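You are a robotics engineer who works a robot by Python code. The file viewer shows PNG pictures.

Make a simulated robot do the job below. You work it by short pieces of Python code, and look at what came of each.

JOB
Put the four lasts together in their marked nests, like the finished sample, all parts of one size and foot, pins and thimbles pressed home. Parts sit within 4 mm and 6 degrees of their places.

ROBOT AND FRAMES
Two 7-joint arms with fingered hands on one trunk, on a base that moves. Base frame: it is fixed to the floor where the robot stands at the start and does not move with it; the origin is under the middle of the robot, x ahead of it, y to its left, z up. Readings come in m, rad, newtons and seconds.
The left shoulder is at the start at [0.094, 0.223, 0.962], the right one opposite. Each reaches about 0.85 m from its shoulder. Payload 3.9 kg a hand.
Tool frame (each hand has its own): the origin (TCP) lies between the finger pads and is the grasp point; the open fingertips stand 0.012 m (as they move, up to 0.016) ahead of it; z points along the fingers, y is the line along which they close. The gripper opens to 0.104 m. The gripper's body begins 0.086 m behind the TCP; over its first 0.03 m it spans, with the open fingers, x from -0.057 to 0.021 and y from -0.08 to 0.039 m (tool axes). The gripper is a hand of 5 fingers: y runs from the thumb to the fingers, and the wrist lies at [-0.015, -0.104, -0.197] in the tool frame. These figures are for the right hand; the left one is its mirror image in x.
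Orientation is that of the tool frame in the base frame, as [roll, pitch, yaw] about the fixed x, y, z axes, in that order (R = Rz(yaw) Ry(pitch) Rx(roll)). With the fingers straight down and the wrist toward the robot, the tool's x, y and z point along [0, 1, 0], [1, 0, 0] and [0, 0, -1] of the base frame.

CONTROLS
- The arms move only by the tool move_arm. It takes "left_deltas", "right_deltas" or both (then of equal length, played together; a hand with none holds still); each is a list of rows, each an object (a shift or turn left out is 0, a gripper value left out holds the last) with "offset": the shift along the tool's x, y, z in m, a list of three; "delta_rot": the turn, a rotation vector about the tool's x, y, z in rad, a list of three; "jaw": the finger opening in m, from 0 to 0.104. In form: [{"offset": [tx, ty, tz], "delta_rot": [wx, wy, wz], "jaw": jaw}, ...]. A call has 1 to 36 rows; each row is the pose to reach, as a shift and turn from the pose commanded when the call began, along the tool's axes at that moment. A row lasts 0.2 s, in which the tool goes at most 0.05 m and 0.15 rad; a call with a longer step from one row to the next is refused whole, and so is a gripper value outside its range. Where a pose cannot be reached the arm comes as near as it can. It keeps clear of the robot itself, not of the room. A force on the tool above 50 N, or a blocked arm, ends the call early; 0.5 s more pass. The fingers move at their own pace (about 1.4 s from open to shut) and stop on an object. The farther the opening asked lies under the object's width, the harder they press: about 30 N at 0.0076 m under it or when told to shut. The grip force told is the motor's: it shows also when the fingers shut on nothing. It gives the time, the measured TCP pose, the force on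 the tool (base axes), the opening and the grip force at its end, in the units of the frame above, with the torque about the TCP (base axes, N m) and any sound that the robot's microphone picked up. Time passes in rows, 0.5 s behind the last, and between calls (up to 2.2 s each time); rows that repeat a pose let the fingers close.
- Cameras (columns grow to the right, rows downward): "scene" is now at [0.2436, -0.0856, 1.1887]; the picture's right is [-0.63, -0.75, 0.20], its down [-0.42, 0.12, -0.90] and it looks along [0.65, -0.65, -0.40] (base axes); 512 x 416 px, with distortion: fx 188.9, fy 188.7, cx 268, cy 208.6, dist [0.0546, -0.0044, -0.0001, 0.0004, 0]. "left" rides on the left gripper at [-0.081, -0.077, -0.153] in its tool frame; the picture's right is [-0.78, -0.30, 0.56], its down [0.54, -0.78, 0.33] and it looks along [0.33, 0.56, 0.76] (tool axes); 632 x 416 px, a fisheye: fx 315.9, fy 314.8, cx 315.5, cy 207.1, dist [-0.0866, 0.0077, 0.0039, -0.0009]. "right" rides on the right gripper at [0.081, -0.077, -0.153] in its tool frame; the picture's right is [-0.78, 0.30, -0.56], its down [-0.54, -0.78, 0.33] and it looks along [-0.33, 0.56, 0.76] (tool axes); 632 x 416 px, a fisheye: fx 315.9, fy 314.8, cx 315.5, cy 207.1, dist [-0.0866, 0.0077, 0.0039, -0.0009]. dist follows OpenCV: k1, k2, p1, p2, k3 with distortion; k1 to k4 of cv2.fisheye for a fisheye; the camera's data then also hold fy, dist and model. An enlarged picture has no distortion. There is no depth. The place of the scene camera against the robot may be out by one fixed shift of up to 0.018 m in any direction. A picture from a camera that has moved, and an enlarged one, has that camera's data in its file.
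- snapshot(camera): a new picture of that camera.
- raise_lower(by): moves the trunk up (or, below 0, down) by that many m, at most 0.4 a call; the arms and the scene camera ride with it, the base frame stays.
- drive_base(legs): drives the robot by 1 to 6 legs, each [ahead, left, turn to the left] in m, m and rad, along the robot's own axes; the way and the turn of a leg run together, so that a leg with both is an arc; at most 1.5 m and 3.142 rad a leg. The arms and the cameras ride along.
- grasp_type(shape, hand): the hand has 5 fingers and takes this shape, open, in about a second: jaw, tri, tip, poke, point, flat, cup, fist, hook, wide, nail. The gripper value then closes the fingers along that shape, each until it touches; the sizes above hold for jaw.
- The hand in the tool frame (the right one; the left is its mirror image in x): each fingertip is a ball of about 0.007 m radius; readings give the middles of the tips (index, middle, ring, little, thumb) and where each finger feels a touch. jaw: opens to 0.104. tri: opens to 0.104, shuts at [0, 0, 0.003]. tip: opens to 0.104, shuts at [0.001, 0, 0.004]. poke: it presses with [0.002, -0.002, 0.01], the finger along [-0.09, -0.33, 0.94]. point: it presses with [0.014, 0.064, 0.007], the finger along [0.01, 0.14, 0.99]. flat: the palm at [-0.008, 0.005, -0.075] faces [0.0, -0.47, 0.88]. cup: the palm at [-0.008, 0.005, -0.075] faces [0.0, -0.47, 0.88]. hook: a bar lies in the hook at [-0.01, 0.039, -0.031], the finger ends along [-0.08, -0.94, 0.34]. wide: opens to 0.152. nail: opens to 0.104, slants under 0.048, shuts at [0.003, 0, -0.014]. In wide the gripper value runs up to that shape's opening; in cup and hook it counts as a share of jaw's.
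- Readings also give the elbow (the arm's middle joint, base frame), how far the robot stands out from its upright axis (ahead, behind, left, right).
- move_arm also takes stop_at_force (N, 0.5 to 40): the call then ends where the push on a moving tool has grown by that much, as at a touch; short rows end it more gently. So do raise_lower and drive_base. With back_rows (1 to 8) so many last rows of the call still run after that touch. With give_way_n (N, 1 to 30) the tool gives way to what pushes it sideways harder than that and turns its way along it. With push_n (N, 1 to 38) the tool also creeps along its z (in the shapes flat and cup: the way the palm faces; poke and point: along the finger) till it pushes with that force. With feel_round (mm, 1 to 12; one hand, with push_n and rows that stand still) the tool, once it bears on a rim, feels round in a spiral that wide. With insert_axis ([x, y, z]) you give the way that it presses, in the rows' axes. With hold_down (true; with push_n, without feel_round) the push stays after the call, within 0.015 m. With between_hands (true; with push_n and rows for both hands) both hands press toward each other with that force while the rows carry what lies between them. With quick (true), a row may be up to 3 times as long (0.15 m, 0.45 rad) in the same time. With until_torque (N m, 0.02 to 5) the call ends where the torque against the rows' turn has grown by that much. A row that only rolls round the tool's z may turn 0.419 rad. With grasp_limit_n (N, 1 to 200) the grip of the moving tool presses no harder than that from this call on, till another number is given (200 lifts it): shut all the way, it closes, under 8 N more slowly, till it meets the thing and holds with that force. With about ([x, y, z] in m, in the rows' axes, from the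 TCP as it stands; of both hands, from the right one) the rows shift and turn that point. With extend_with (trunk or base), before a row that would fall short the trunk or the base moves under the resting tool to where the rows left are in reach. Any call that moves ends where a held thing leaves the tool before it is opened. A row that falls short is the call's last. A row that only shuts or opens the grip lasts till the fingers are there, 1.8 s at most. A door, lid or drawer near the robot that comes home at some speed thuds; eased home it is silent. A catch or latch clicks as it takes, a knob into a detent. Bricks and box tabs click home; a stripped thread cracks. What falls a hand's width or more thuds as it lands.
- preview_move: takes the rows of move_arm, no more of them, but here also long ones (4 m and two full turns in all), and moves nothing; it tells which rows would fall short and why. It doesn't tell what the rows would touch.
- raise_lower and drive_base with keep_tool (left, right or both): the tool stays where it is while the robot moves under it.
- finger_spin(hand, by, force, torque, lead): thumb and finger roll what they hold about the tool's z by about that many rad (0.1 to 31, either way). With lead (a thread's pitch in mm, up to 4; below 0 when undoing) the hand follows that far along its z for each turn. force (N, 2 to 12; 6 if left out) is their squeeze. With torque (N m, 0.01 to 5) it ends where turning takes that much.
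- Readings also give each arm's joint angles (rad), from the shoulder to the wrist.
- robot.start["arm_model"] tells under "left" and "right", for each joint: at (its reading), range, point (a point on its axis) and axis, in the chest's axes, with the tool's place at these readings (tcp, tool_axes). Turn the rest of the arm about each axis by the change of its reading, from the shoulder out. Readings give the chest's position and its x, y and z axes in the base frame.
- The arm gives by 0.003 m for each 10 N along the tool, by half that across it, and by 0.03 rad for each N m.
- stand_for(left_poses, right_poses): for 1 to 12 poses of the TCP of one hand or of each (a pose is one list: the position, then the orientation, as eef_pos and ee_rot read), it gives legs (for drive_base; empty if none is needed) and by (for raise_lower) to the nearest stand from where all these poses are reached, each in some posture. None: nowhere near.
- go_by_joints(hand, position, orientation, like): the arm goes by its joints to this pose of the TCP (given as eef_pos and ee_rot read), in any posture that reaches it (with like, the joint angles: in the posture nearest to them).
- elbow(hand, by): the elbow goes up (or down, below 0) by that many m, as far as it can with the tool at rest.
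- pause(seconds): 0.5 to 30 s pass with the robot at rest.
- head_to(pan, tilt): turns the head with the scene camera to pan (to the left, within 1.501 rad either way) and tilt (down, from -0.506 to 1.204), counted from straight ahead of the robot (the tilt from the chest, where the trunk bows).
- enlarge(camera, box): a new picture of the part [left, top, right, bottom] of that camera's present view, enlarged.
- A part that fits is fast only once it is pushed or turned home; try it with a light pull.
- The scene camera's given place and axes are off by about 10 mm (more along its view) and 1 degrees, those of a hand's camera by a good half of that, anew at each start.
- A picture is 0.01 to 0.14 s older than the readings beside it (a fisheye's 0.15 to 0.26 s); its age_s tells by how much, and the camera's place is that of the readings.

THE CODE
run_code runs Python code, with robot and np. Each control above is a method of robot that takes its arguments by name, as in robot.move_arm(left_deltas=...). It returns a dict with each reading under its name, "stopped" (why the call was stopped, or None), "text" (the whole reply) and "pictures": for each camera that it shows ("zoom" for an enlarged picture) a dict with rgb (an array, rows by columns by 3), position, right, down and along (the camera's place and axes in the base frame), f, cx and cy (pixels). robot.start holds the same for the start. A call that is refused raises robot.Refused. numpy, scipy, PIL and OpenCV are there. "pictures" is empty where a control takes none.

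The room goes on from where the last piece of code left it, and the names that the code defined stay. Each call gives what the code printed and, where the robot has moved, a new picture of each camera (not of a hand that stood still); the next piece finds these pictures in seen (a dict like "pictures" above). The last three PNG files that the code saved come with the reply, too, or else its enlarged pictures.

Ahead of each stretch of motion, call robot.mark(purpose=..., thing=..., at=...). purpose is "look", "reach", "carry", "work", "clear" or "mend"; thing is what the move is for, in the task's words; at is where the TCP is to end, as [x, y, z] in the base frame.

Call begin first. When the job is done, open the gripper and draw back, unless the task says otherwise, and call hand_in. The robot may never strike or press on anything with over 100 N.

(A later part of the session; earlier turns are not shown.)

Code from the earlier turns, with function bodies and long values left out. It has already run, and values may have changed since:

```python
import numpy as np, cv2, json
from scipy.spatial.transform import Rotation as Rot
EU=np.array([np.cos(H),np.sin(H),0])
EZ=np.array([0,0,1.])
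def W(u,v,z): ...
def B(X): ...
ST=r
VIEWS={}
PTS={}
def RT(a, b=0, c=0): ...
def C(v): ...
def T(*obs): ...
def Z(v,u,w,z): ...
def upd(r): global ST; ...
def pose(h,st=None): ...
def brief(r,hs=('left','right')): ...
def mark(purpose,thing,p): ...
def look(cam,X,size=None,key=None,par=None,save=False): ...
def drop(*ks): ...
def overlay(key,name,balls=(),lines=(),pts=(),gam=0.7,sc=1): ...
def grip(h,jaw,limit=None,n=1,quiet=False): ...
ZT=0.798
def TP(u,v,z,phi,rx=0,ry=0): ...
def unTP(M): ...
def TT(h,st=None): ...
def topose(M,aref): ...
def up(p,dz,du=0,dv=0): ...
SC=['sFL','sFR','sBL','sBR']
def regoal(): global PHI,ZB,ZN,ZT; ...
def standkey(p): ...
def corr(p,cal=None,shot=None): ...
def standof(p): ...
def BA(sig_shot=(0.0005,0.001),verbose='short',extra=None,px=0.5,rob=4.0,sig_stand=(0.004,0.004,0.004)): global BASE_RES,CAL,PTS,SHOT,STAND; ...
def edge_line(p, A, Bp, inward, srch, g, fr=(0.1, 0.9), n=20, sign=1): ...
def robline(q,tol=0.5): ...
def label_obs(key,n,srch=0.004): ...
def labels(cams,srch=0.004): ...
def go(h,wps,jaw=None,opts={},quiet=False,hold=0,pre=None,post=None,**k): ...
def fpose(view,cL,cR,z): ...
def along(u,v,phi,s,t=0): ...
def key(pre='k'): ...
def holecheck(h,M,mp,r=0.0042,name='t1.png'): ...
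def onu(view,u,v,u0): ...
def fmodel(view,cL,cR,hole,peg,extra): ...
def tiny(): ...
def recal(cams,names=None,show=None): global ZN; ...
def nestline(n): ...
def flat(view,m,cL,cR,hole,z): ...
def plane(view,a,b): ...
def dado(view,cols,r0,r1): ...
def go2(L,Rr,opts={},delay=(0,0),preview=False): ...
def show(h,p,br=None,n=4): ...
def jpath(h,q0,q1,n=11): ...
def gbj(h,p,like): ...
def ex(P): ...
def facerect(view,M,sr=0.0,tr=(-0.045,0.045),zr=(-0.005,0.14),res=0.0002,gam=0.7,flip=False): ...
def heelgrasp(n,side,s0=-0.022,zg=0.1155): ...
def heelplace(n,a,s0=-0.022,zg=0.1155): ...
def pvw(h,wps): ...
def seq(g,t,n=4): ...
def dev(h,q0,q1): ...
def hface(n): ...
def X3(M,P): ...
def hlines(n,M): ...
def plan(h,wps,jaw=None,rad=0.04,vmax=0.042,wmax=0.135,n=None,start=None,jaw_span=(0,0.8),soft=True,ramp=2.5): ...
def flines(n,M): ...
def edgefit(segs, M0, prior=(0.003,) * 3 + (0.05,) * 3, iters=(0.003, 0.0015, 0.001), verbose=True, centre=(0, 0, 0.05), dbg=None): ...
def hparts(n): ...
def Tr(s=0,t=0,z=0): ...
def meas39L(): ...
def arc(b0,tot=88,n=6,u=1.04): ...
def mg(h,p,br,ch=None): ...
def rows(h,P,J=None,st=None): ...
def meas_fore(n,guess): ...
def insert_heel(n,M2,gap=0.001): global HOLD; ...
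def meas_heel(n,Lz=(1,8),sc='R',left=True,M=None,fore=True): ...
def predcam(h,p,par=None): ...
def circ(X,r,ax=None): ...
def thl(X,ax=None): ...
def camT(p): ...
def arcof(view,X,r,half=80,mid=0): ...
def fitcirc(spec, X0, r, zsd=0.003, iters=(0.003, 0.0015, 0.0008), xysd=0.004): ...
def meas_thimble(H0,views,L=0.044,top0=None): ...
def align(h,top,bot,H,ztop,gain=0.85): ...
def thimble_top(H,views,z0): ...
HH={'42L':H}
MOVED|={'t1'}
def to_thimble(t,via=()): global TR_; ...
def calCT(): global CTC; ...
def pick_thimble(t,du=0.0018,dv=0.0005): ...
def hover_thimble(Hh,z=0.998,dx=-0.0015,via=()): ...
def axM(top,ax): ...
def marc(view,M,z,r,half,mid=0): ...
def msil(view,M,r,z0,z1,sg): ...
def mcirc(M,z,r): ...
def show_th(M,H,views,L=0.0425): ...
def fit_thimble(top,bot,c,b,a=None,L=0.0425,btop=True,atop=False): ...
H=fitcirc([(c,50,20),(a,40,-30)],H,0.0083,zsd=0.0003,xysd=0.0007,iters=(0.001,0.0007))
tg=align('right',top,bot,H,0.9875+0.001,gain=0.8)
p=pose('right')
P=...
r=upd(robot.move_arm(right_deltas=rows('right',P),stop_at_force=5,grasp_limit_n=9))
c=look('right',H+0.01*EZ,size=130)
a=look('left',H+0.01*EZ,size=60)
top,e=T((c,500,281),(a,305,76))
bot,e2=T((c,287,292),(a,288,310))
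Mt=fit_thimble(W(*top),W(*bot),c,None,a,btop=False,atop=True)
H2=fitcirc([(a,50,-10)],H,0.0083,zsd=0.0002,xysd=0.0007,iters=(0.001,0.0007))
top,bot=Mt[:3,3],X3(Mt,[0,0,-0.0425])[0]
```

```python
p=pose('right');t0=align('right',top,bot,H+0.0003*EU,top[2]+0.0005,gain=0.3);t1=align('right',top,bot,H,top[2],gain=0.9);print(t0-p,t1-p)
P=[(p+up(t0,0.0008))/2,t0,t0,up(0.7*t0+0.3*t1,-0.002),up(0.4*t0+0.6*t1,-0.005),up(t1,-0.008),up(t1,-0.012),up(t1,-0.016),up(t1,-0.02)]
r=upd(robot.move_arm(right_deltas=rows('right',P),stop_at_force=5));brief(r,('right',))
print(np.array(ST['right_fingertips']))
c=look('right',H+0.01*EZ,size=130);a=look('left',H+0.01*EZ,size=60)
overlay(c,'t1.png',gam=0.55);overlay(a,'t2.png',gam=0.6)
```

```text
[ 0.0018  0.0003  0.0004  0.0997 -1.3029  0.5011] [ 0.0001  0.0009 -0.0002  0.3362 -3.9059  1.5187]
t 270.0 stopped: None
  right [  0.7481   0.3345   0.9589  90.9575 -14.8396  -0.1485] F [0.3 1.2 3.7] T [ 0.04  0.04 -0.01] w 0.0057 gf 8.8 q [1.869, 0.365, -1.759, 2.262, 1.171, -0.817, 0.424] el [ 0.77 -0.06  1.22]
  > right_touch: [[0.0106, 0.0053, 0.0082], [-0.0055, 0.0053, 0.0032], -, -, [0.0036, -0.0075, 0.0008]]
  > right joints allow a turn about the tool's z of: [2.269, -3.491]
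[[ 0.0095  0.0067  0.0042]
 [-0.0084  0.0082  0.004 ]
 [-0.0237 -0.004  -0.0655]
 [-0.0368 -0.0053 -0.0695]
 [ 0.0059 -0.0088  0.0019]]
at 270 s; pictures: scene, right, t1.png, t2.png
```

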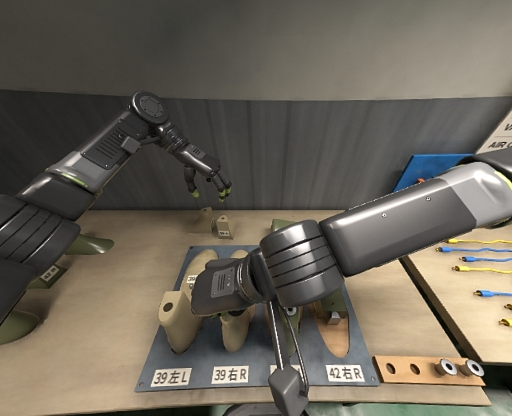

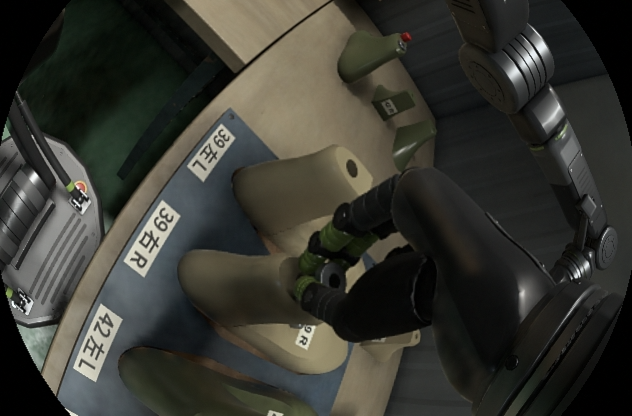

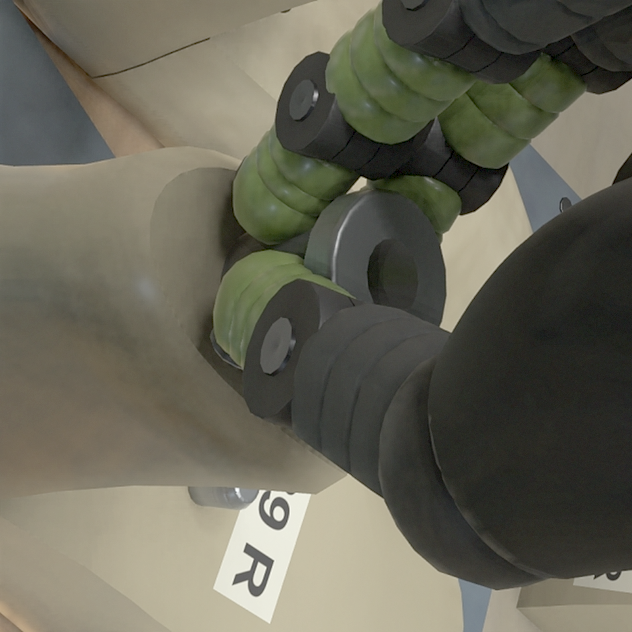

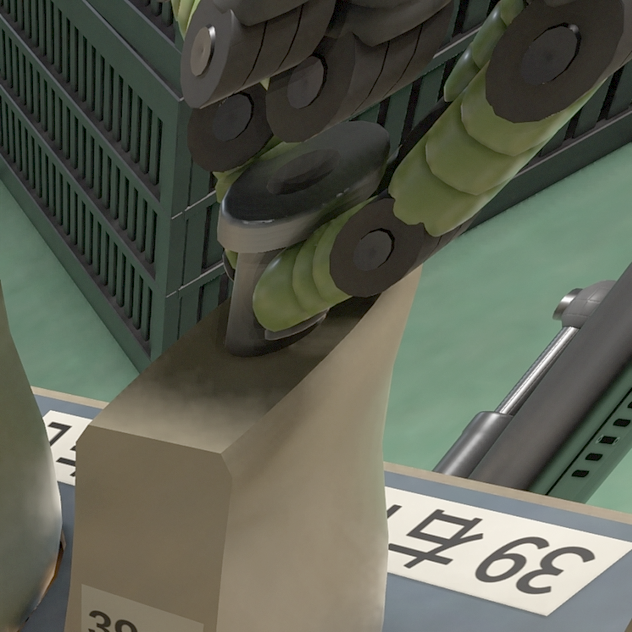

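```python
def release_thimble(H):
    p=pose('right');Hb=B(H);tgp=np.array([Hb[0],Hb[1]-0.001,0.972,90,0,0]);mark('work','thimble',up(tgp,-0.012))
    P,_=plan('right',[up(p,0.012),up(tgp,0.001)],vmax=0.008,wmax=0.08,rad=0.004,soft=False)
    R_=[{'offset':[0,0,-0.001],'jaw':0.022},{'offset':[0,0,-0.0015],'jaw':0.034},{'offset':[0,0,-0.0015],'jaw':0.034},{'offset':[0,0,-0.0015],'jaw':0.034}]+rows('right',P)
    r=upd(robot.move_arm(right_deltas=R_,grasp_limit_n=20));brief(r,('right',))
    recal(['scene','right','left'],names=SC+['b39R','b39L'])
    vs=[look('right',H+0.006*EZ,size=110),look('scene',H+0.006*EZ,size=50),look('left',H+0.006*EZ,size=50)];vs=[v for v in vs if v]
    global TR_
    TR_=camT(C(vs[0]))@np.linalg.inv(CTC['right']);print('true tool',topose(TR_,90))
    return thimble_top(H,vs,0.952)
t_=release_thimble(H)
```

```text
t 274.2 stopped: None
  right [ 0.7513  0.3309  0.9714 89.8689 -0.2865 -0.0913] F [-0.2 -0.1  0.8] T [-0.    0.01 -0.04] w 0.033 gf 0.1 q [1.866, 0.405, -1.719, 2.112, 1.637, -0.771, 0.138] el [ 0.77 -0.07  1.21]
  > right joints allow a turn about the tool's z of: [2.618, -3.142]
GOAL {'39L': array([0.7828, 0.4471]), '39R': array([0.7813, 0.3312]), '42L': array([0.7755, 0.2179]), '42R': array([0.7744, 0.1021])} PHI -0.55 dz 0.0018 scale 0.9982245606922578
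25 obs; shots [array([ 0.1,  0.1,  0.2,  0.1, -0.1,  0. ]), array([-0. , -0. , -0.3, -1.2,  0.8,  2.8]), array([-0.3, -0.3, -0.6,  1.9, -0.7,  0.7])]
true tool [ 0.7517  0.331   0.9714 89.956  -0.3554 -0.0294]
thimble top [0.7507 0.3327 0.9508]
at 274 s; pictures: scene, right, t1.png, t2.png, t3.png
```

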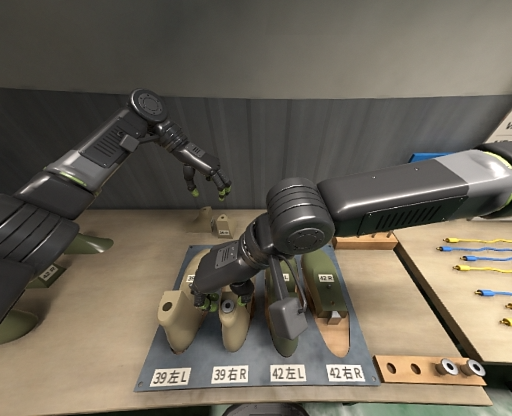

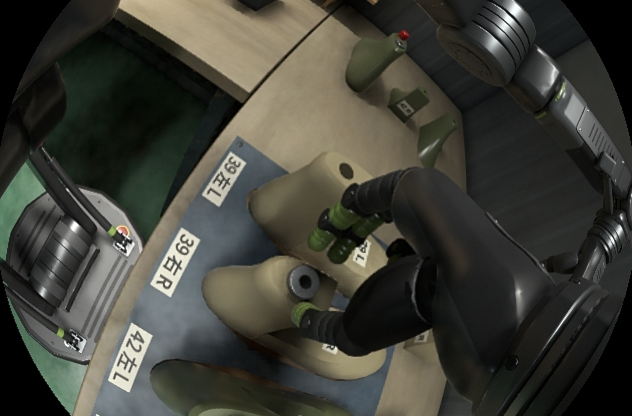

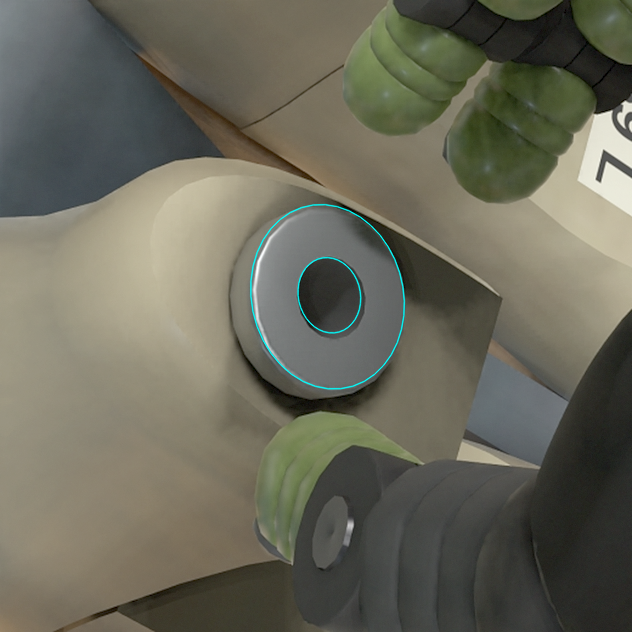

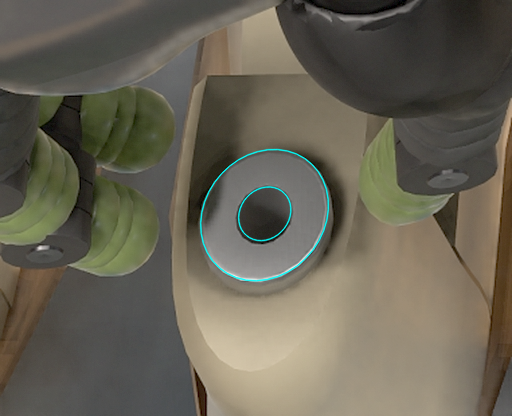

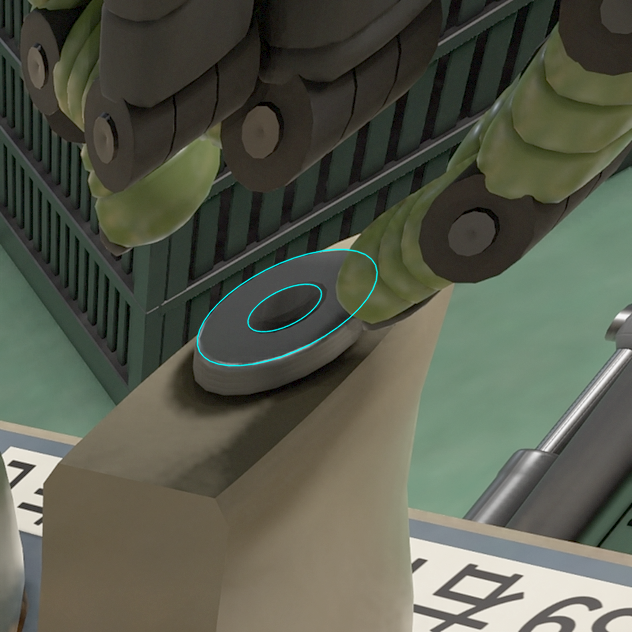

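```python
def press_top(X,ztop,force=25,over=0.013):
    p=pose('right');tt=topose(TR_,90);Xb=B(X);d=np.r_[Xb[0]+0.0005-tt[0],Xb[1]-0.001-tt[1],0,0,0,0];zc=ztop+0.011+(p[2]-tt[2])
    q=p+d;P=[up(q,-k*0.0025) for k in range(1,int((p[2]-zc+over)/0.0025)+2)]
    r=upd(robot.move_arm(right_deltas=[{'jaw':0.0}]+rows('right',P),stop_at_force=force));brief(r,('right',));return r
r=press_top(t_,t_[2])
```

```text
t 278.1 stopped: stopped in row 11 (right hand): the force on the tool changed by as much as was asked; the commanded pose now lies on the row's line, as far along as the tool got
  right [ 0.7497  0.3336  0.9615 89.8689  0.     -1.0653] F [ 0.4 -0.6  2.7] T [ 0.01  0.   -0.03] w 0.0 gf 20.3 q [1.834, 0.403, -1.728, 2.117, 1.593, -0.75, 0.152] el [ 0.78 -0.07  1.21]
  > right joints allow a turn about the tool's z of: [2.618, -3.142]
  > heard: snap
  > stopped in row 11 (right hand): the force on the tool changed by as much as was asked; the commanded pose now lies on the row's line, as far along as the tool got
at 278 s; pictures: scene, right
```

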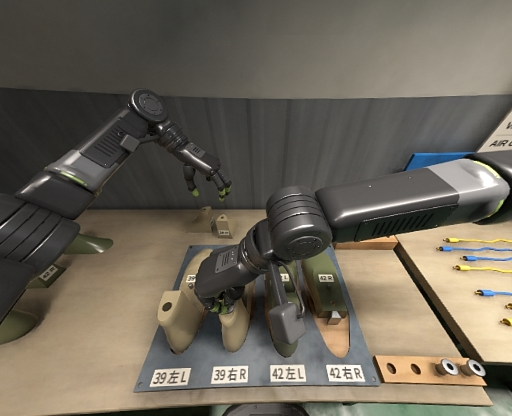

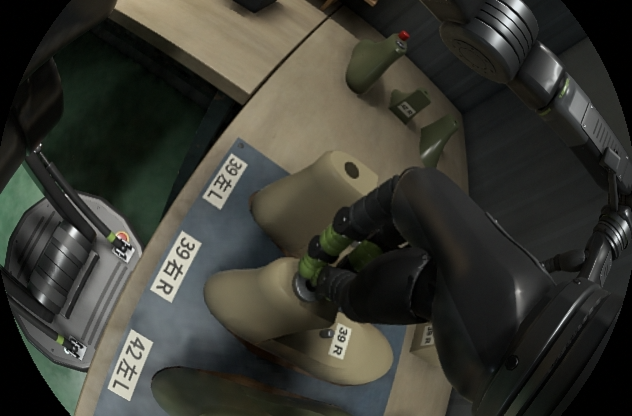

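```python
HH['39R']=H
to_thimble('t3',via=[(0.73,0.2,1.0,90,0,0)])
k=look('left',H+0.004*EZ,size=40);overlay(k,'t1.png',gam=0.6,lines=[circ(H+0.005*EZ,0.0115),circ(H,0.012)])
```

```text
t 282.7 stopped: None
  right [ 0.6796 -0.0862  0.8768 89.8689 -0.2865 -0.0913] F [ 0.5 -0.1  0.1] T [ 0.01 -0.01 -0.01] w 0.0326 gf 0.2 q [1.62, 1.799, -1.803, 2.183, 2.075, -1.175, -1.389] el [ 0.41 -0.28  1.14]
  > right joints allow a turn about the tool's z of: [1.047, -2.618]
  err [-0.0001  0.0013  0.0008 -0.1311 -0.2865 -0.0913] 19 rows
GOAL {'39L': array([0.7828, 0.4471]), '39R': array([0.7813, 0.3312]), '42L': array([0.7755, 0.2179]), '42R': array([0.7744, 0.1022])} PHI -0.56 dz 0.0019 scale 0.997916272325141
29 obs; shots [array([-0.9,  0.1, -0.3,  0.2, -1.8, -0.3]), array([-0.4, -1. ,  0.1, -0.4, -0.4, -0.8])]
true tool [ 0.68   -0.0877  0.8765 89.906  -0.3317  0.0438] thimble [ 0.6794 -0.0873  0.8491]
at 283 s; pictures: scene, right, t3.png, t1.png
```

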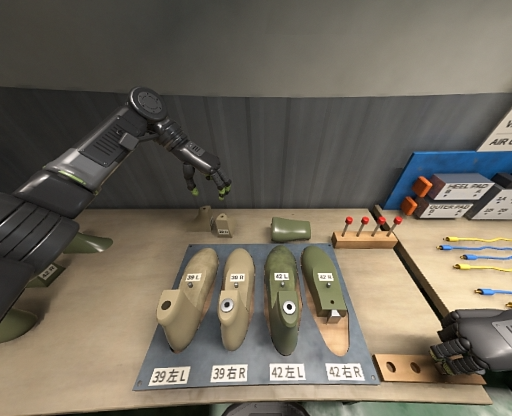

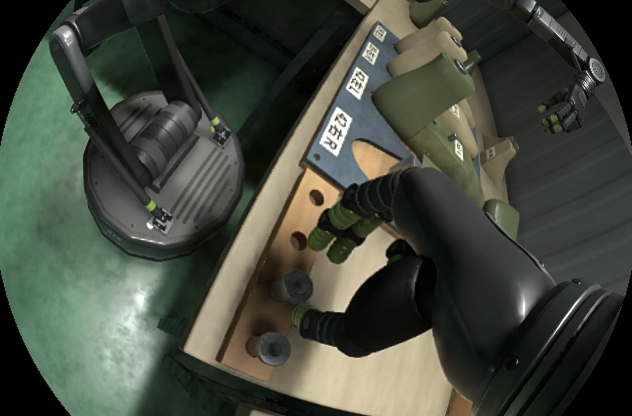

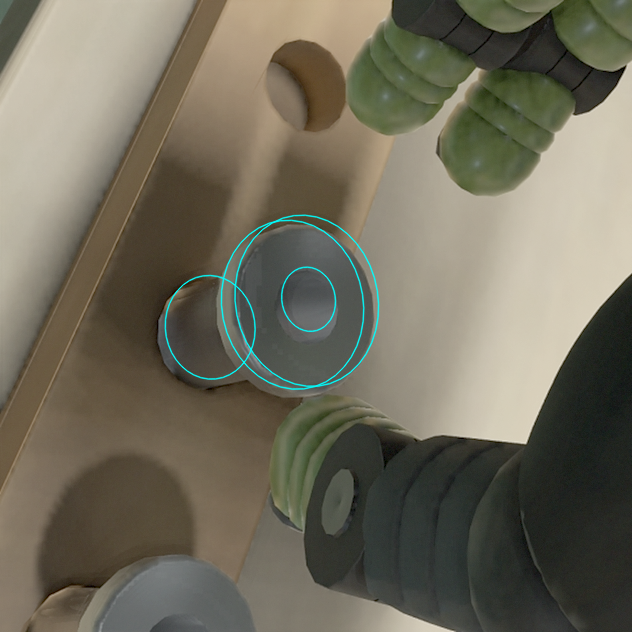

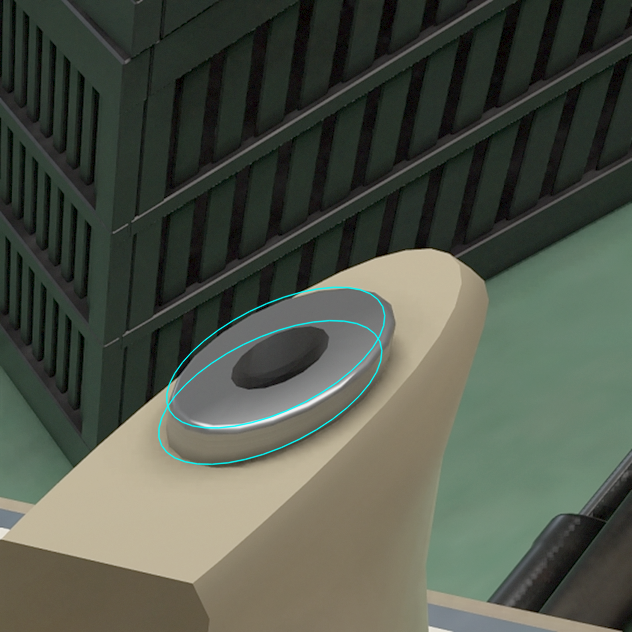

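```python
def loc_thimble(t):
    k='k_'+t;X=PTS[t].copy();X[2]=0.8482
    X=fitcirc([(k,179,0)],X,0.0047,zsd=0.0002,iters=(0.003,0.0015,0.0008));overlay(k,'t3.png',lines=[circ(X,0.0047),circ(X,0.0115)],gam=0.55);print(B(X));return B(X)
def pick_thimble(t,du=0.001,dv=0.0005,dz=0.0005,lim=8):
    tt=topose(TR_,90);X=loc_thimble(t);p=pose('right');d=X+[du,dv,dz]-tt[:3];print('move',d)
    go('right',[p+np.r_[d,0,0,0]],vmax=0.012,jaw=0.033,quiet=True)
    r=grip('right',0.0,limit=lim);MOVED.add(t)
    return r
r=pick_thimble('t3')
ok=0.012<r['right_grip_width']<0.026
if ok:
    p=pose('right');Hh=np.array([0.7562,0.4448,0.944]);mark('carry','thimble for last 39L',Hh+[0,0,0.012])
    go('right',[up(p,0.022)],vmax=0.005,soft=False,ramp=3,opts={'stop_at_force':10})
c=look('right',X3(TT('right'),[0,0,0.015])[0],size=110);overlay(c,'t1.png',gam=0.55)
```

```text
[ 0.6798 -0.0881  0.8482]
move [ 0.0008  0.0001 -0.0278]
t 285.7 stopped: None
  right [ 0.6798 -0.0885  0.8479 89.8689 -0.2865 -0.0913] F [ 0.8 -0.   0.4] T [ 0.01  0.01 -0.04] w 0.0156 gf 5.1 q [1.573, 1.772, -1.864, 2.154, 2.054, -1.091, -1.443] el [ 0.42 -0.28  1.14]
  > left_mean force: [0.06, -0.1, 0.04]
  > right_mean force: [-0.05, 0.01, 0.27]
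  > right_touch: [[0.0059, 0.01, 0.0041], [-0.0069, 0.0111, 0.0046], -, -, [-0.0025, -0.0107, 0.0029]]
  > right joints allow a turn about the tool's z of: [1.222, -2.793]
  tips [[0.0082, 0.0143, 0.0031], [-0.0084, 0.0153, 0.0043], [-0.025, -0.0073, -0.0604], [-0.0366, -0.0081, -0.065], [-0.0002, -0.016, 0.0035]]
t 287.4 stopped: None
  right [ 0.6807 -0.0866  0.8702 89.8689 -0.4584 -0.0913] F [ 0.1  0.1 -0.9] T [-0.04  0.03 -0.02] w 0.015 gf 5.3 q [1.66, 1.794, -1.862, 2.175, 2.061, -1.164, -1.395] el [ 0.41 -0.28  1.14]
  > right_touch: [[0.0064, 0.01, 0.0039], [-0.0062, 0.0113, 0.0049], -, -, [-0.0021, -0.0104, 0.0025]]
  > right joints allow a turn about the tool's z of: [1.047, -2.618]
  err [ 0.0009  0.0019  0.0003  0.     -0.1719  0.    ] 7 rows
at 287 s; pictures: scene, right, t3.png, t1.png
```

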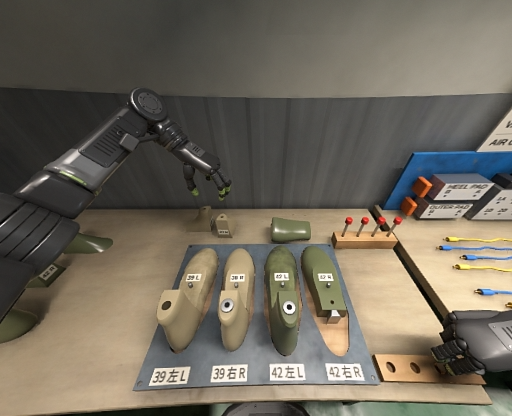

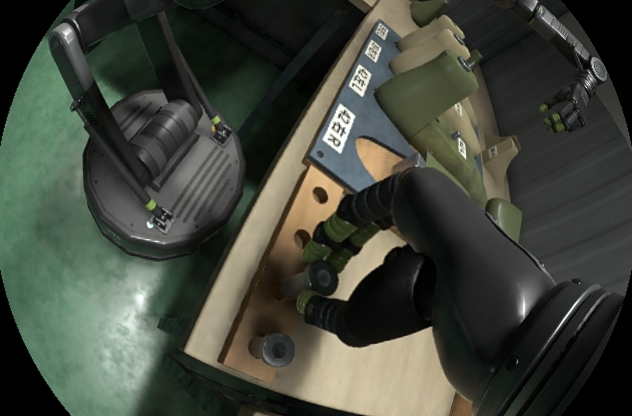

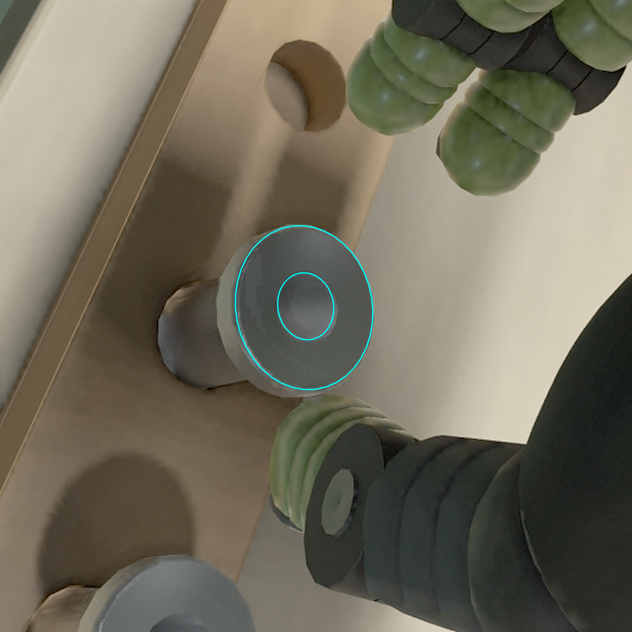

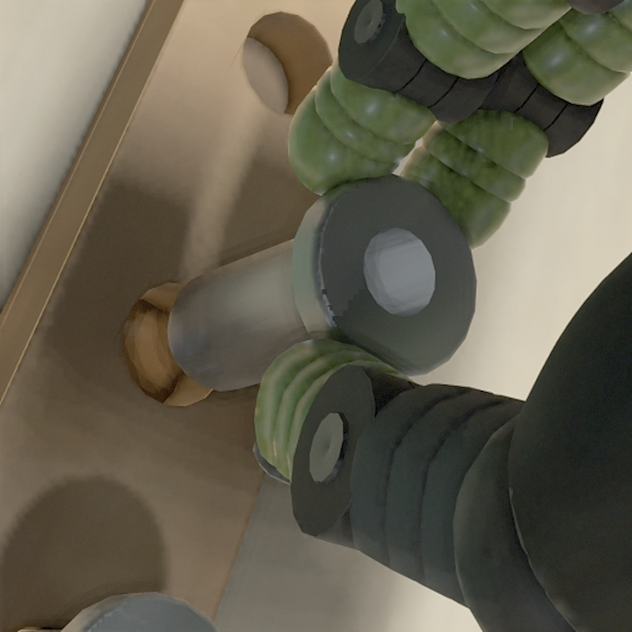

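```python
print(B(ST['left_elbow']),pose('left'))
if pvw('right',[(0.72,0.13,1.012,90,0,0),(Hh[0],Hh[1],1.0,90,0,0),(Hh[0],Hh[1],0.955,90,0,0)]):
    c,b,a=hover_thimble(Hh,z=0.998,dx=0.0)
    top=X3(TT('right'),[0,0.001,0])[0];top=fitcirc([(c,179,0),(b,179,0)],top,0.0047,iters=(0.004,0.002,0.001))
    Mt=fit_thimble(top,top-0.0425*EZ,c,b,a);H=fitcirc([(c,70,0),(b,60,0)]+([(a,179,0)] if a else []),W(*Hh),0.0083,zsd=0.001,iters=(0.002,0.0008))
    top,bot=Mt[:3,3],X3(Mt,[0,0,-0.0425])[0];print(B(top),B(bot),B(H),B(Mt[:3,2]));show_th(Mt,H,[c,b,a])
```

```text
[0.7844 0.6026 1.1084] [  1.0315   0.4155   0.9988 -99.8374  -0.2292  -0.0233]
every row is in reach
t 288.9 stopped: stopped in row 6 (right hand): the held thing left the tool; the commanded pose is now the measured one
  right [ 0.6894 -0.0678  0.9376 89.9835  0.1719 -0.2058] F [-0.8  0.5 -0.6] T [ 0.02 -0.02  0.  ] w 0.0028 gf 0.0 q [1.703, 1.766, -1.655, 2.229, 2.15, -1.306, -1.204] el [ 0.42 -0.28  1.14]
  > right joints allow a turn about the tool's z of: [0.873, -2.618]
  > stopped in row 6 (right hand): the held thing left the tool; the commanded pose is now the measured one
  err [-0.0668 -0.5126 -0.0604 -0.0165  0.1719 -0.2058] 25 rows
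GOAL {'39L': array([0.7828, 0.447 ]), '39R': array([0.7813, 0.3312]), '42L': array([0.7755, 0.2179]), '42R': array([0.7743, 0.1022])} PHI -0.58 dz 0.0019 scale 0.9979733589362949
21 obs; shots [array([ 0.5,  0.1,  0.2,  0. ,  0.2, -0.1]), array([ 1.9, -2.3, -4.1, -0.8, -7.9,  4.5]), array([ 0.1,  0.5,  0.8, -2.3, -2.9,  1.5])]
fit [ 0.69   -0.0646  0.9345 46.9313  1.5372 -5.9999] sd [0.0007 0.0003 0.0003 0.0127 0.0326 0.0001]
   res [('v759', 19, 0.16), ('v759', 9, -0.24), ('v760', 2, -0.02), ('v760', 19, 0.02)]
[ 0.69   -0.0646  0.9345] [ 0.6922 -0.0606  0.8923] [0.7545 0.4452 0.9441] [-0.0518 -0.0947  0.9942]
at 289 s; pictures: scene, right, t1.png, t2.png, t3.png
```

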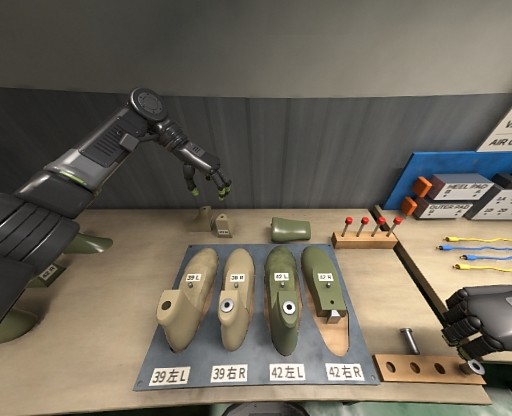

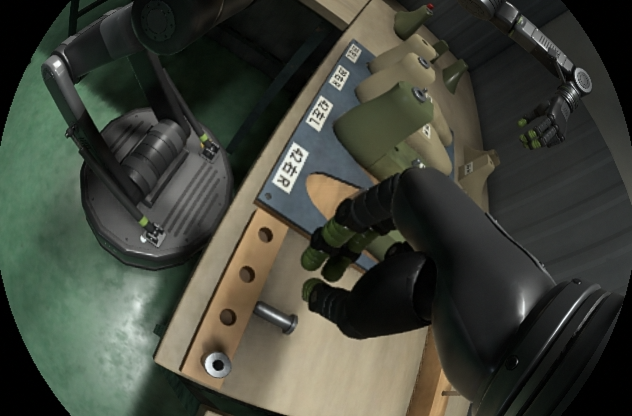

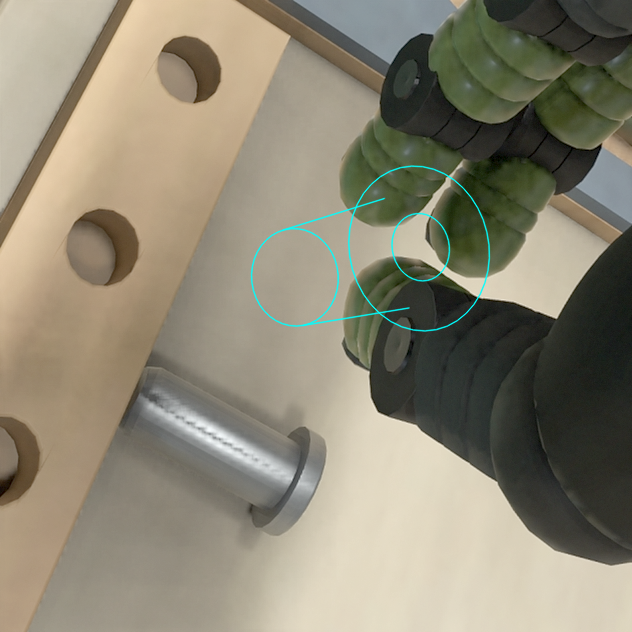

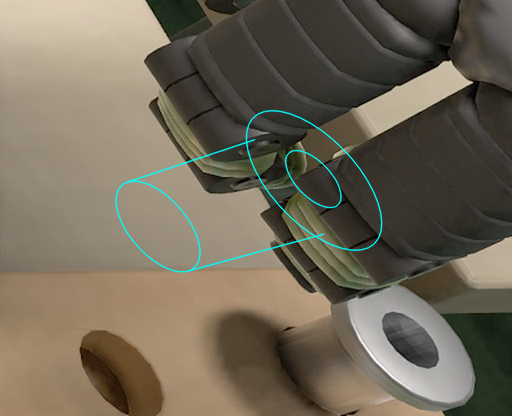

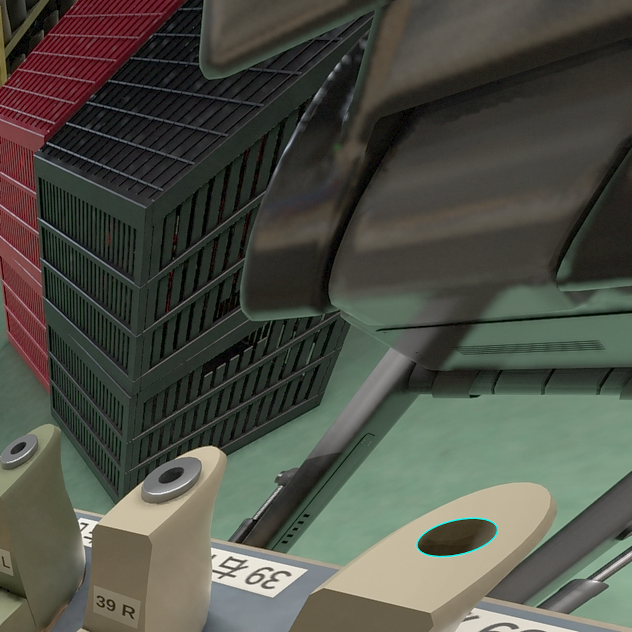

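```python
bad=[k for k in VIEWS if VIEWS[k]['cam']=='right' and VIEWS[k]['state']['clock']==ST['clock']]
for k in bad:drop(k)
recal(['scene','right'],names=SC+['t4','b39R','b39L'])
X=W(0.725,-0.075,0.81)
c=look('right',X,size=90);b=look('scene',X,size=50)
overlay(c,'t1.png',gam=0.7);overlay(b,'t2.png',gam=0.7)
```

```text
GOAL {'39L': array([0.7828, 0.4469]), '39R': array([0.7813, 0.3311]), '42L': array([0.7755, 0.2178]), '42R': array([0.7744, 0.1021])} PHI -0.57 dz 0.0019 scale 0.9979179454964423
14 obs; shots [array([ 0.7,  0.1,  0.2, -0. ,  0.4, -0.1]), array([ 3.4,  0.1, -5.8, -3. , -9.4,  2.8])]
at 289 s; pictures: t1.png, t2.png
```

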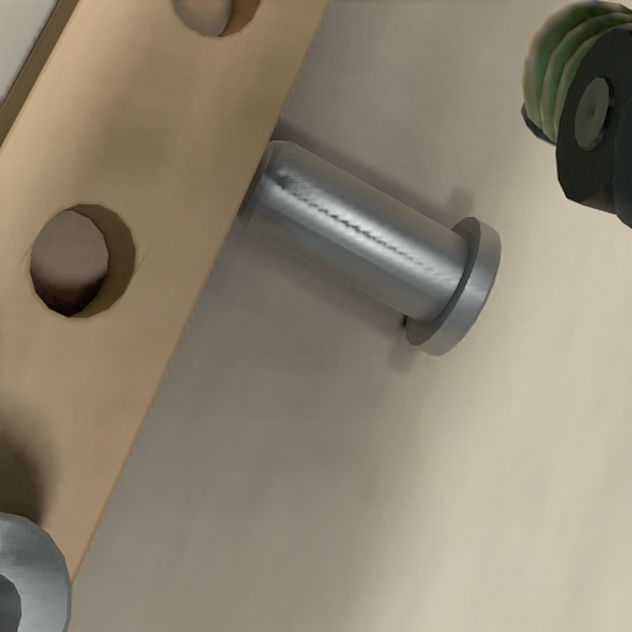

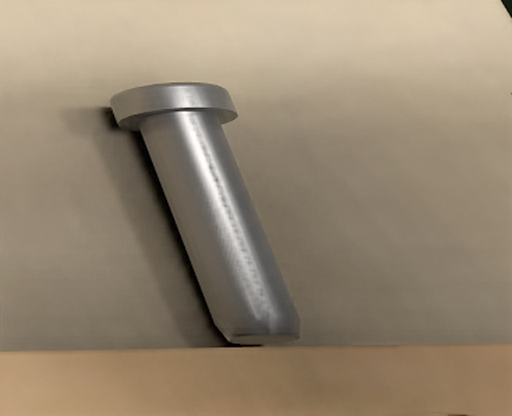

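```python
for k in [k for k in VIEWS if VIEWS[k]['cam']=='right' and VIEWS[k]['state']['clock']==ST['clock']]:drop(k)
ft=Z(b,172,99,ZT+0.012);fb=Z(b,258,323,ZT+0.008);print(ft,fb,np.linalg.norm(ft-fb),np.degrees(np.arctan2(*(ft-fb)[1::-1])))
def axM(top,ax):
    ax=ax/np.linalg.norm(ax);M=np.eye(4);w=np.cross(EZ,ax);n=np.linalg.norm(w);M[:3,:3]=Rot.from_rotvec(w/max(n,1e-9)*np.arctan2(n,ax[2])).as_matrix();M[:3,3]=top;return M
Ml=axM(W(*ft),W(*ft)-W(*fb))
for it in range(2):
    segs=[(b,msil(b,Ml,0.008,-0.009,-0.041,s)) for s in(1,-1)]+[(b,marc(b,Ml,-0.0005,0.0118,70)),(b,marc(b,Ml,-0.005,0.012,70))]
    Ml=edgefit(segs,Ml,prior=(0.002,0.002,0.002,0.03,0.03,1e-4),iters=(0.0015,0.0008),centre=(0,0,-0.02),verbose=False)
print(B(Ml[:3,3]),B(X3(Ml,[0,0,-0.0425])[0]),B(Ml[:3,2]))
overlay(b,'t1.png',lines=[mcirc(Ml,0,0.0115),mcirc(Ml,-0.005,0.012),mcirc(Ml,-0.0425,0.008),mcirc(Ml,-0.047,0.006)],sc=1.5)
print(ST['right_joint angles'],ST['trunk travel'] if 'trunk travel' in ST else '')
g=B(X3(Ml,[0,0,-0.015])[0])
for bb in(40,50):
    print('pick',bb);show('right',(g[0],g[1],g[2]+0.002,96,bb,0),br=-1,n=2)
for aa in(90,110,135,160):
    print('place',aa);show('right',(0.7545,0.445,0.965,aa,-45,0),br=-1,n=2)
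```

```text
[ 0.7467 -0.0652  0.8119] [ 0.7058 -0.0628  0.8079] 0.04113765249025064 -3.3281605238632648
[ 0.748  -0.0648  0.8116] [ 0.7058 -0.0629  0.8075] [ 0.9944 -0.0444  0.0963]
[1.703, 1.766, -1.655, 2.229, 2.15, -1.306, -1.204] 
pick 40
    [ 1.42  1.08 -1.88  1.47  2.33 -1.54 -1.25] 0.46 [ 0.63 -0.24  1.1 ]
    [ 1.24  1.09 -1.62  1.47  2.23 -1.61 -1.19] 0.39 [ 0.62 -0.24  1.08]
pick 50
    [ 1.51  0.94 -2.12  1.32  2.5  -1.62 -1.29] 0.37 [ 0.67 -0.22  1.11]
    [ 1.25  0.99 -1.7   1.32  2.31 -1.73 -1.16] 0.28 [ 0.65 -0.23  1.07]
place 90
    [ 1.44 -0.1  -1.57  2.14  0.47 -1.49  0.34] 0.31 [0.79 0.09 1.08]
    [ 1.33 -0.1  -1.51  2.14  0.42 -1.54  0.23] 0.3 [0.78 0.09 1.05]
place 110
    [ 1.5   0.09 -1.58  2.17  0.62 -1.07  0.07] 0.49 [0.79 0.03 1.1 ]
    [ 1.61  0.08 -1.66  2.17  0.62 -1.    0.18] 0.48 [0.8  0.03 1.13]
place 135
    [ 1.54  0.23 -1.59  2.06  1.18 -0.64 -0.67] 0.63 [ 0.79 -0.02  1.11]
    [ 1.65  0.22 -1.69  2.06  1.18 -0.53 -0.59] 0.62 [ 0.79 -0.02  1.15]
place 160
    [ 1.53  0.21 -1.55  1.81  2.04 -0.75 -1.73] 0.62 [ 0.79 -0.01  1.11]
    [ 1.43  0.21 -1.45  1.81  1.92 -0.85 -1.67] 0.61 [ 0.79 -0.01  1.08]
at 289 s; pictures: t1.png
```

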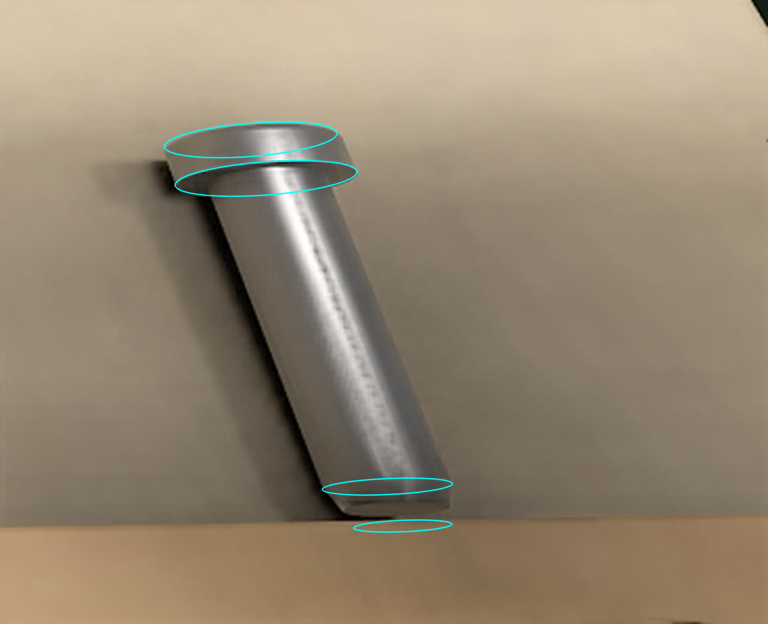

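```python
g=B(X3(Ml,[0,0,-0.015])[0]);Rg=RT(87.4,40,0);tcp=B(W(*g)-0.0035*Rg[:,2]);gp=np.r_[tcp,87.4,40,0];print(gp)
mark('mend','fallen thimble',gp)
upd(robot.grasp_type(shape='tip',hand='right'));print(np.array(ST['right_fingertips']))
pre=up(gp,0.03,0.008)
if pvw('right',[up(pre,0.04),pre,gp]):
    go('right',[up(pre,0.04),pre],jaw=0.036,vmax=0.025,rad=0.02,hold=2)
    print(np.array(ST['right_fingertips']))
    recal(['scene','right'],names=SC+['t4','b39R','b39L'])
    c=look('right',W(*g)+0.01*EZ,size=130,key='k_l');TR_=camT(C(c))@np.linalg.inv(CTC['right']);print(topose(TR_,90))
    overlay(c,'t1.png',gam=0.6,lines=[mcirc(Ml,0,0.0115),mcirc(Ml,-0.005,0.012),mcirc(Ml,-0.0415,0.008)],balls=X3(TR_,np.array(ST['right_fingertips'])[[0,4]]))
```

```text
[ 0.7354 -0.0642  0.8129 87.4    40.      0.    ]
[[ 0.0011  0.054   0.003 ]
 [-0.0083 -0.0055 -0.0437]
 [-0.0252 -0.0071 -0.0551]
 [-0.0363 -0.0074 -0.0608]
 [-0.0007 -0.0571  0.0024]]
every row is in reach
t 292.9 stopped: None
  right [ 0.7435 -0.0646  0.8442 87.176  39.9352  0.3204] F [-0.2 -0.9  0. ] T [ 0.01  0.01 -0.02] w 0.0371 gf 0.0 q [1.438, 1.164, -1.81, 1.527, 2.363, -1.525, -1.126] el [ 0.61 -0.25  1.11]
  > left_mean force: [0.69, 0.52, -0.23]
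  > right_mean force: [-0.05, -0.06, -0.03]
  > right joints allow a turn about the tool's z of: [4.014, -1.745]
  err [ 0.0001 -0.0004  0.0013 -0.224  -0.0648  0.3204] 13 rows
[[ 0.0001  0.0248  0.0036]
 [-0.0083 -0.0043 -0.0475]
 [-0.0252 -0.0071 -0.0551]
 [-0.0365 -0.008  -0.0611]
 [-0.0005 -0.0251  0.0029]]
GOAL {'39L': array([0.7829, 0.4471]), '39R': array([0.7814, 0.3312]), '42L': array([0.7756, 0.2179]), '42R': array([0.7745, 0.1021])} PHI -0.56 dz 0.0016 scale 0.9981194987578486
20 obs; shots [array([ 0.2,  0.1,  0.2, -0.1,  0.2, -0.1]), array([ 0.3,  1.1,  0. , -0.2, -2.1,  0.1])]
[ 0.7431 -0.0641  0.8433 87.1783 39.9017  0.269 ]
at 293 s; pictures: scene, right, t1.png
```

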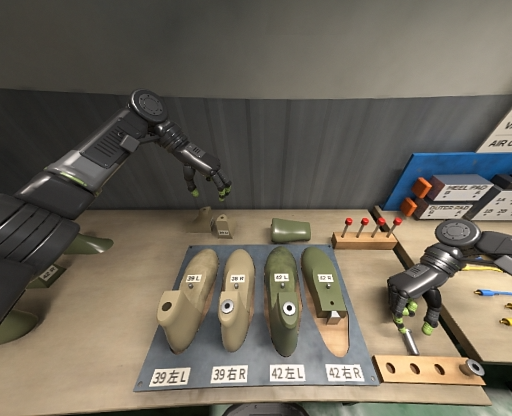

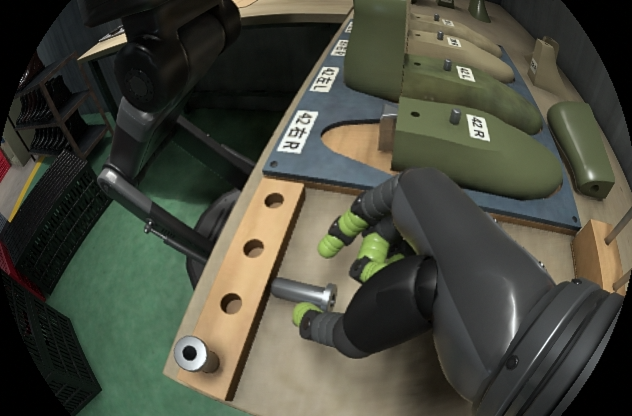

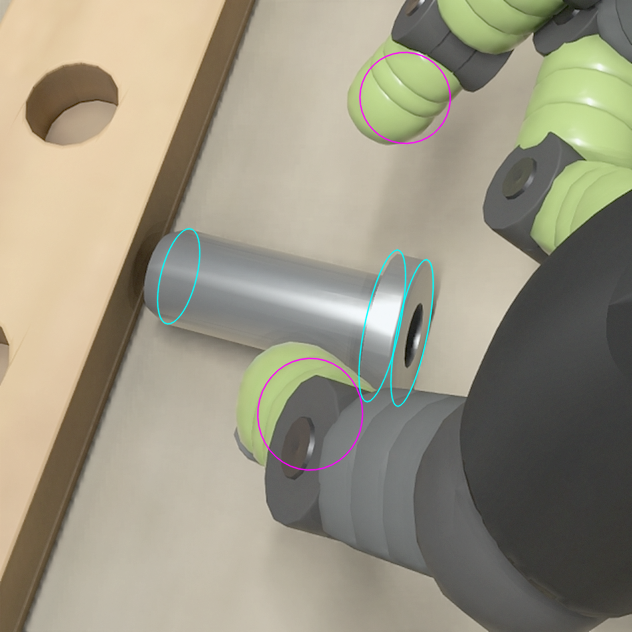

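```python
tt=topose(TR_,90);p=pose('right');d=np.array([0.7364,-0.0642,0.8114])-tt[:3]
r=go('right',[p+np.r_[d,0,0,0]],vmax=0.008,soft=False,opts={'stop_at_force':5})
r=grip('right',0.0,limit=18)
c=look('right',W(*g),size=110);overlay(c,'t1.png',gam=0.6,lines=[mcirc(Ml,0,0.0115),mcirc(Ml,-0.005,0.012),mcirc(Ml,-0.0415,0.008)])
```

```text
t 294.8 stopped: None
  right [ 0.7359 -0.0635  0.8116 87.176  39.9352  0.3204] F [-0.  -0.6 -0.2] T [-0.02 -0.01  0.  ] w 0.0373 gf 0.1 q [1.403, 1.141, -1.862, 1.499, 2.365, -1.466, -1.189] el [ 0.61 -0.25  1.1 ]
  > right joints allow a turn about the tool's z of: [4.014, -1.745]
  err [-0.0009  0.0012 -0.0007  0.      0.      0.    ] 6 rows
t 297.0 stopped: None
  right [ 0.7357 -0.0634  0.8114 87.176  39.9352  0.3204] F [-0.   0.3 -0.1] T [-0.04 -0.    0.01] w 0.0128 gf 8.4 q [1.401, 1.14, -1.862, 1.499, 2.363, -1.464, -1.187] el [ 0.61 -0.25  1.1 ]
  > left_mean force: [0.09, -0.08, 0.03]
  > right_mean force: [-0.24, -0.28, 0.48]
  > right_touch: [[0.0006, 0.0055, 0.0029], -, -, -, [0.0004, -0.0095, 0.0041]]
  > right joints allow a turn about the tool's z of: [4.014, -1.745]
  tips [[0.0007, 0.0107, 0.0042], [-0.0085, -0.0047, -0.0521], [-0.0251, -0.0084, -0.0597], [-0.0361, -0.0081, -0.0659], [-0.0002, -0.0148, 0.0027]]
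at 297 s; pictures: scene, right, t1.png
```

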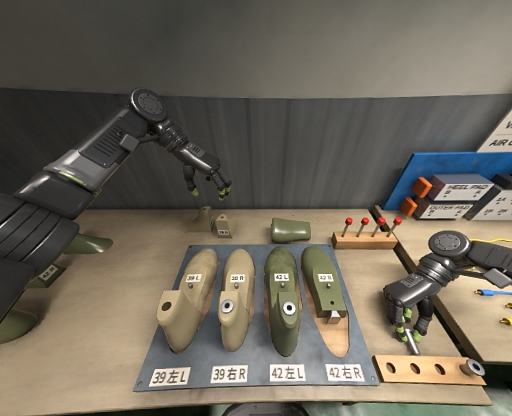

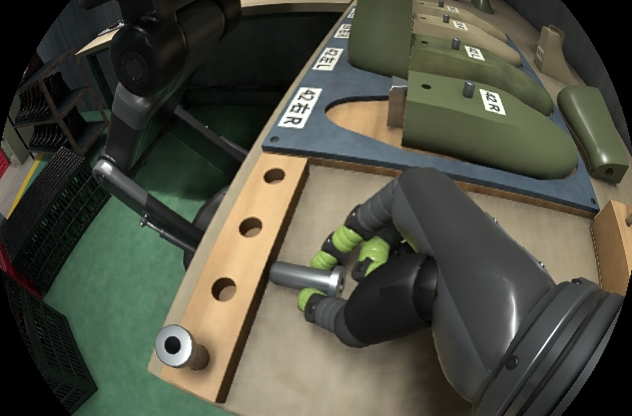

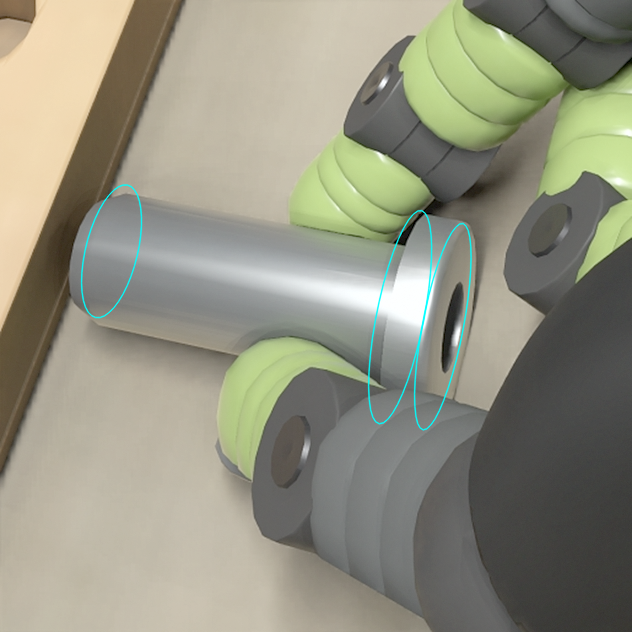

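```python
p=pose('right');mark('carry','thimble for last 39L',(0.7545,0.445,0.975))
r=go('right',[up(p,0.02,0.004)],vmax=0.004,soft=False,ramp=3)
print(np.array(ST['right_fingertips'])[[0,4]])
c=look('right',X3(TT('right'),[0.005,0,0.008])[0],size=110);Mq=TP(0.004,0,0.02,0)@np.linalg.inv(TP(0,0,0,0))@Ml
overlay(c,'t1.png',gam=0.6,lines=[mcirc(Mq,0,0.0115),mcirc(Mq,-0.005,0.012),mcirc(Mq,-0.0415,0.008)])
```

```text
t 299.0 stopped: None
  right [ 0.7415 -0.064   0.8326 87.176  39.9352  0.3204] F [-0.2 -0.2 -0.6] T [-0.01 -0.03  0.01] w 0.0122 gf 8.2 q [1.435, 1.157, -1.84, 1.518, 2.365, -1.503, -1.15] el [ 0.61 -0.25  1.11]
  > right_touch: [[0.001, 0.0071, 0.0051], -, -, -, [0.0002, -0.0091, 0.0021]]
  > right joints allow a turn about the tool's z of: [4.014, -1.745]
  err [ 0.0018 -0.0006  0.0012  0.      0.      0.    ] 8 rows
[[ 0.0007  0.0107  0.0042]
 [ 0.0001 -0.0141  0.0037]]
at 299 s; pictures: scene, right, t1.png
```

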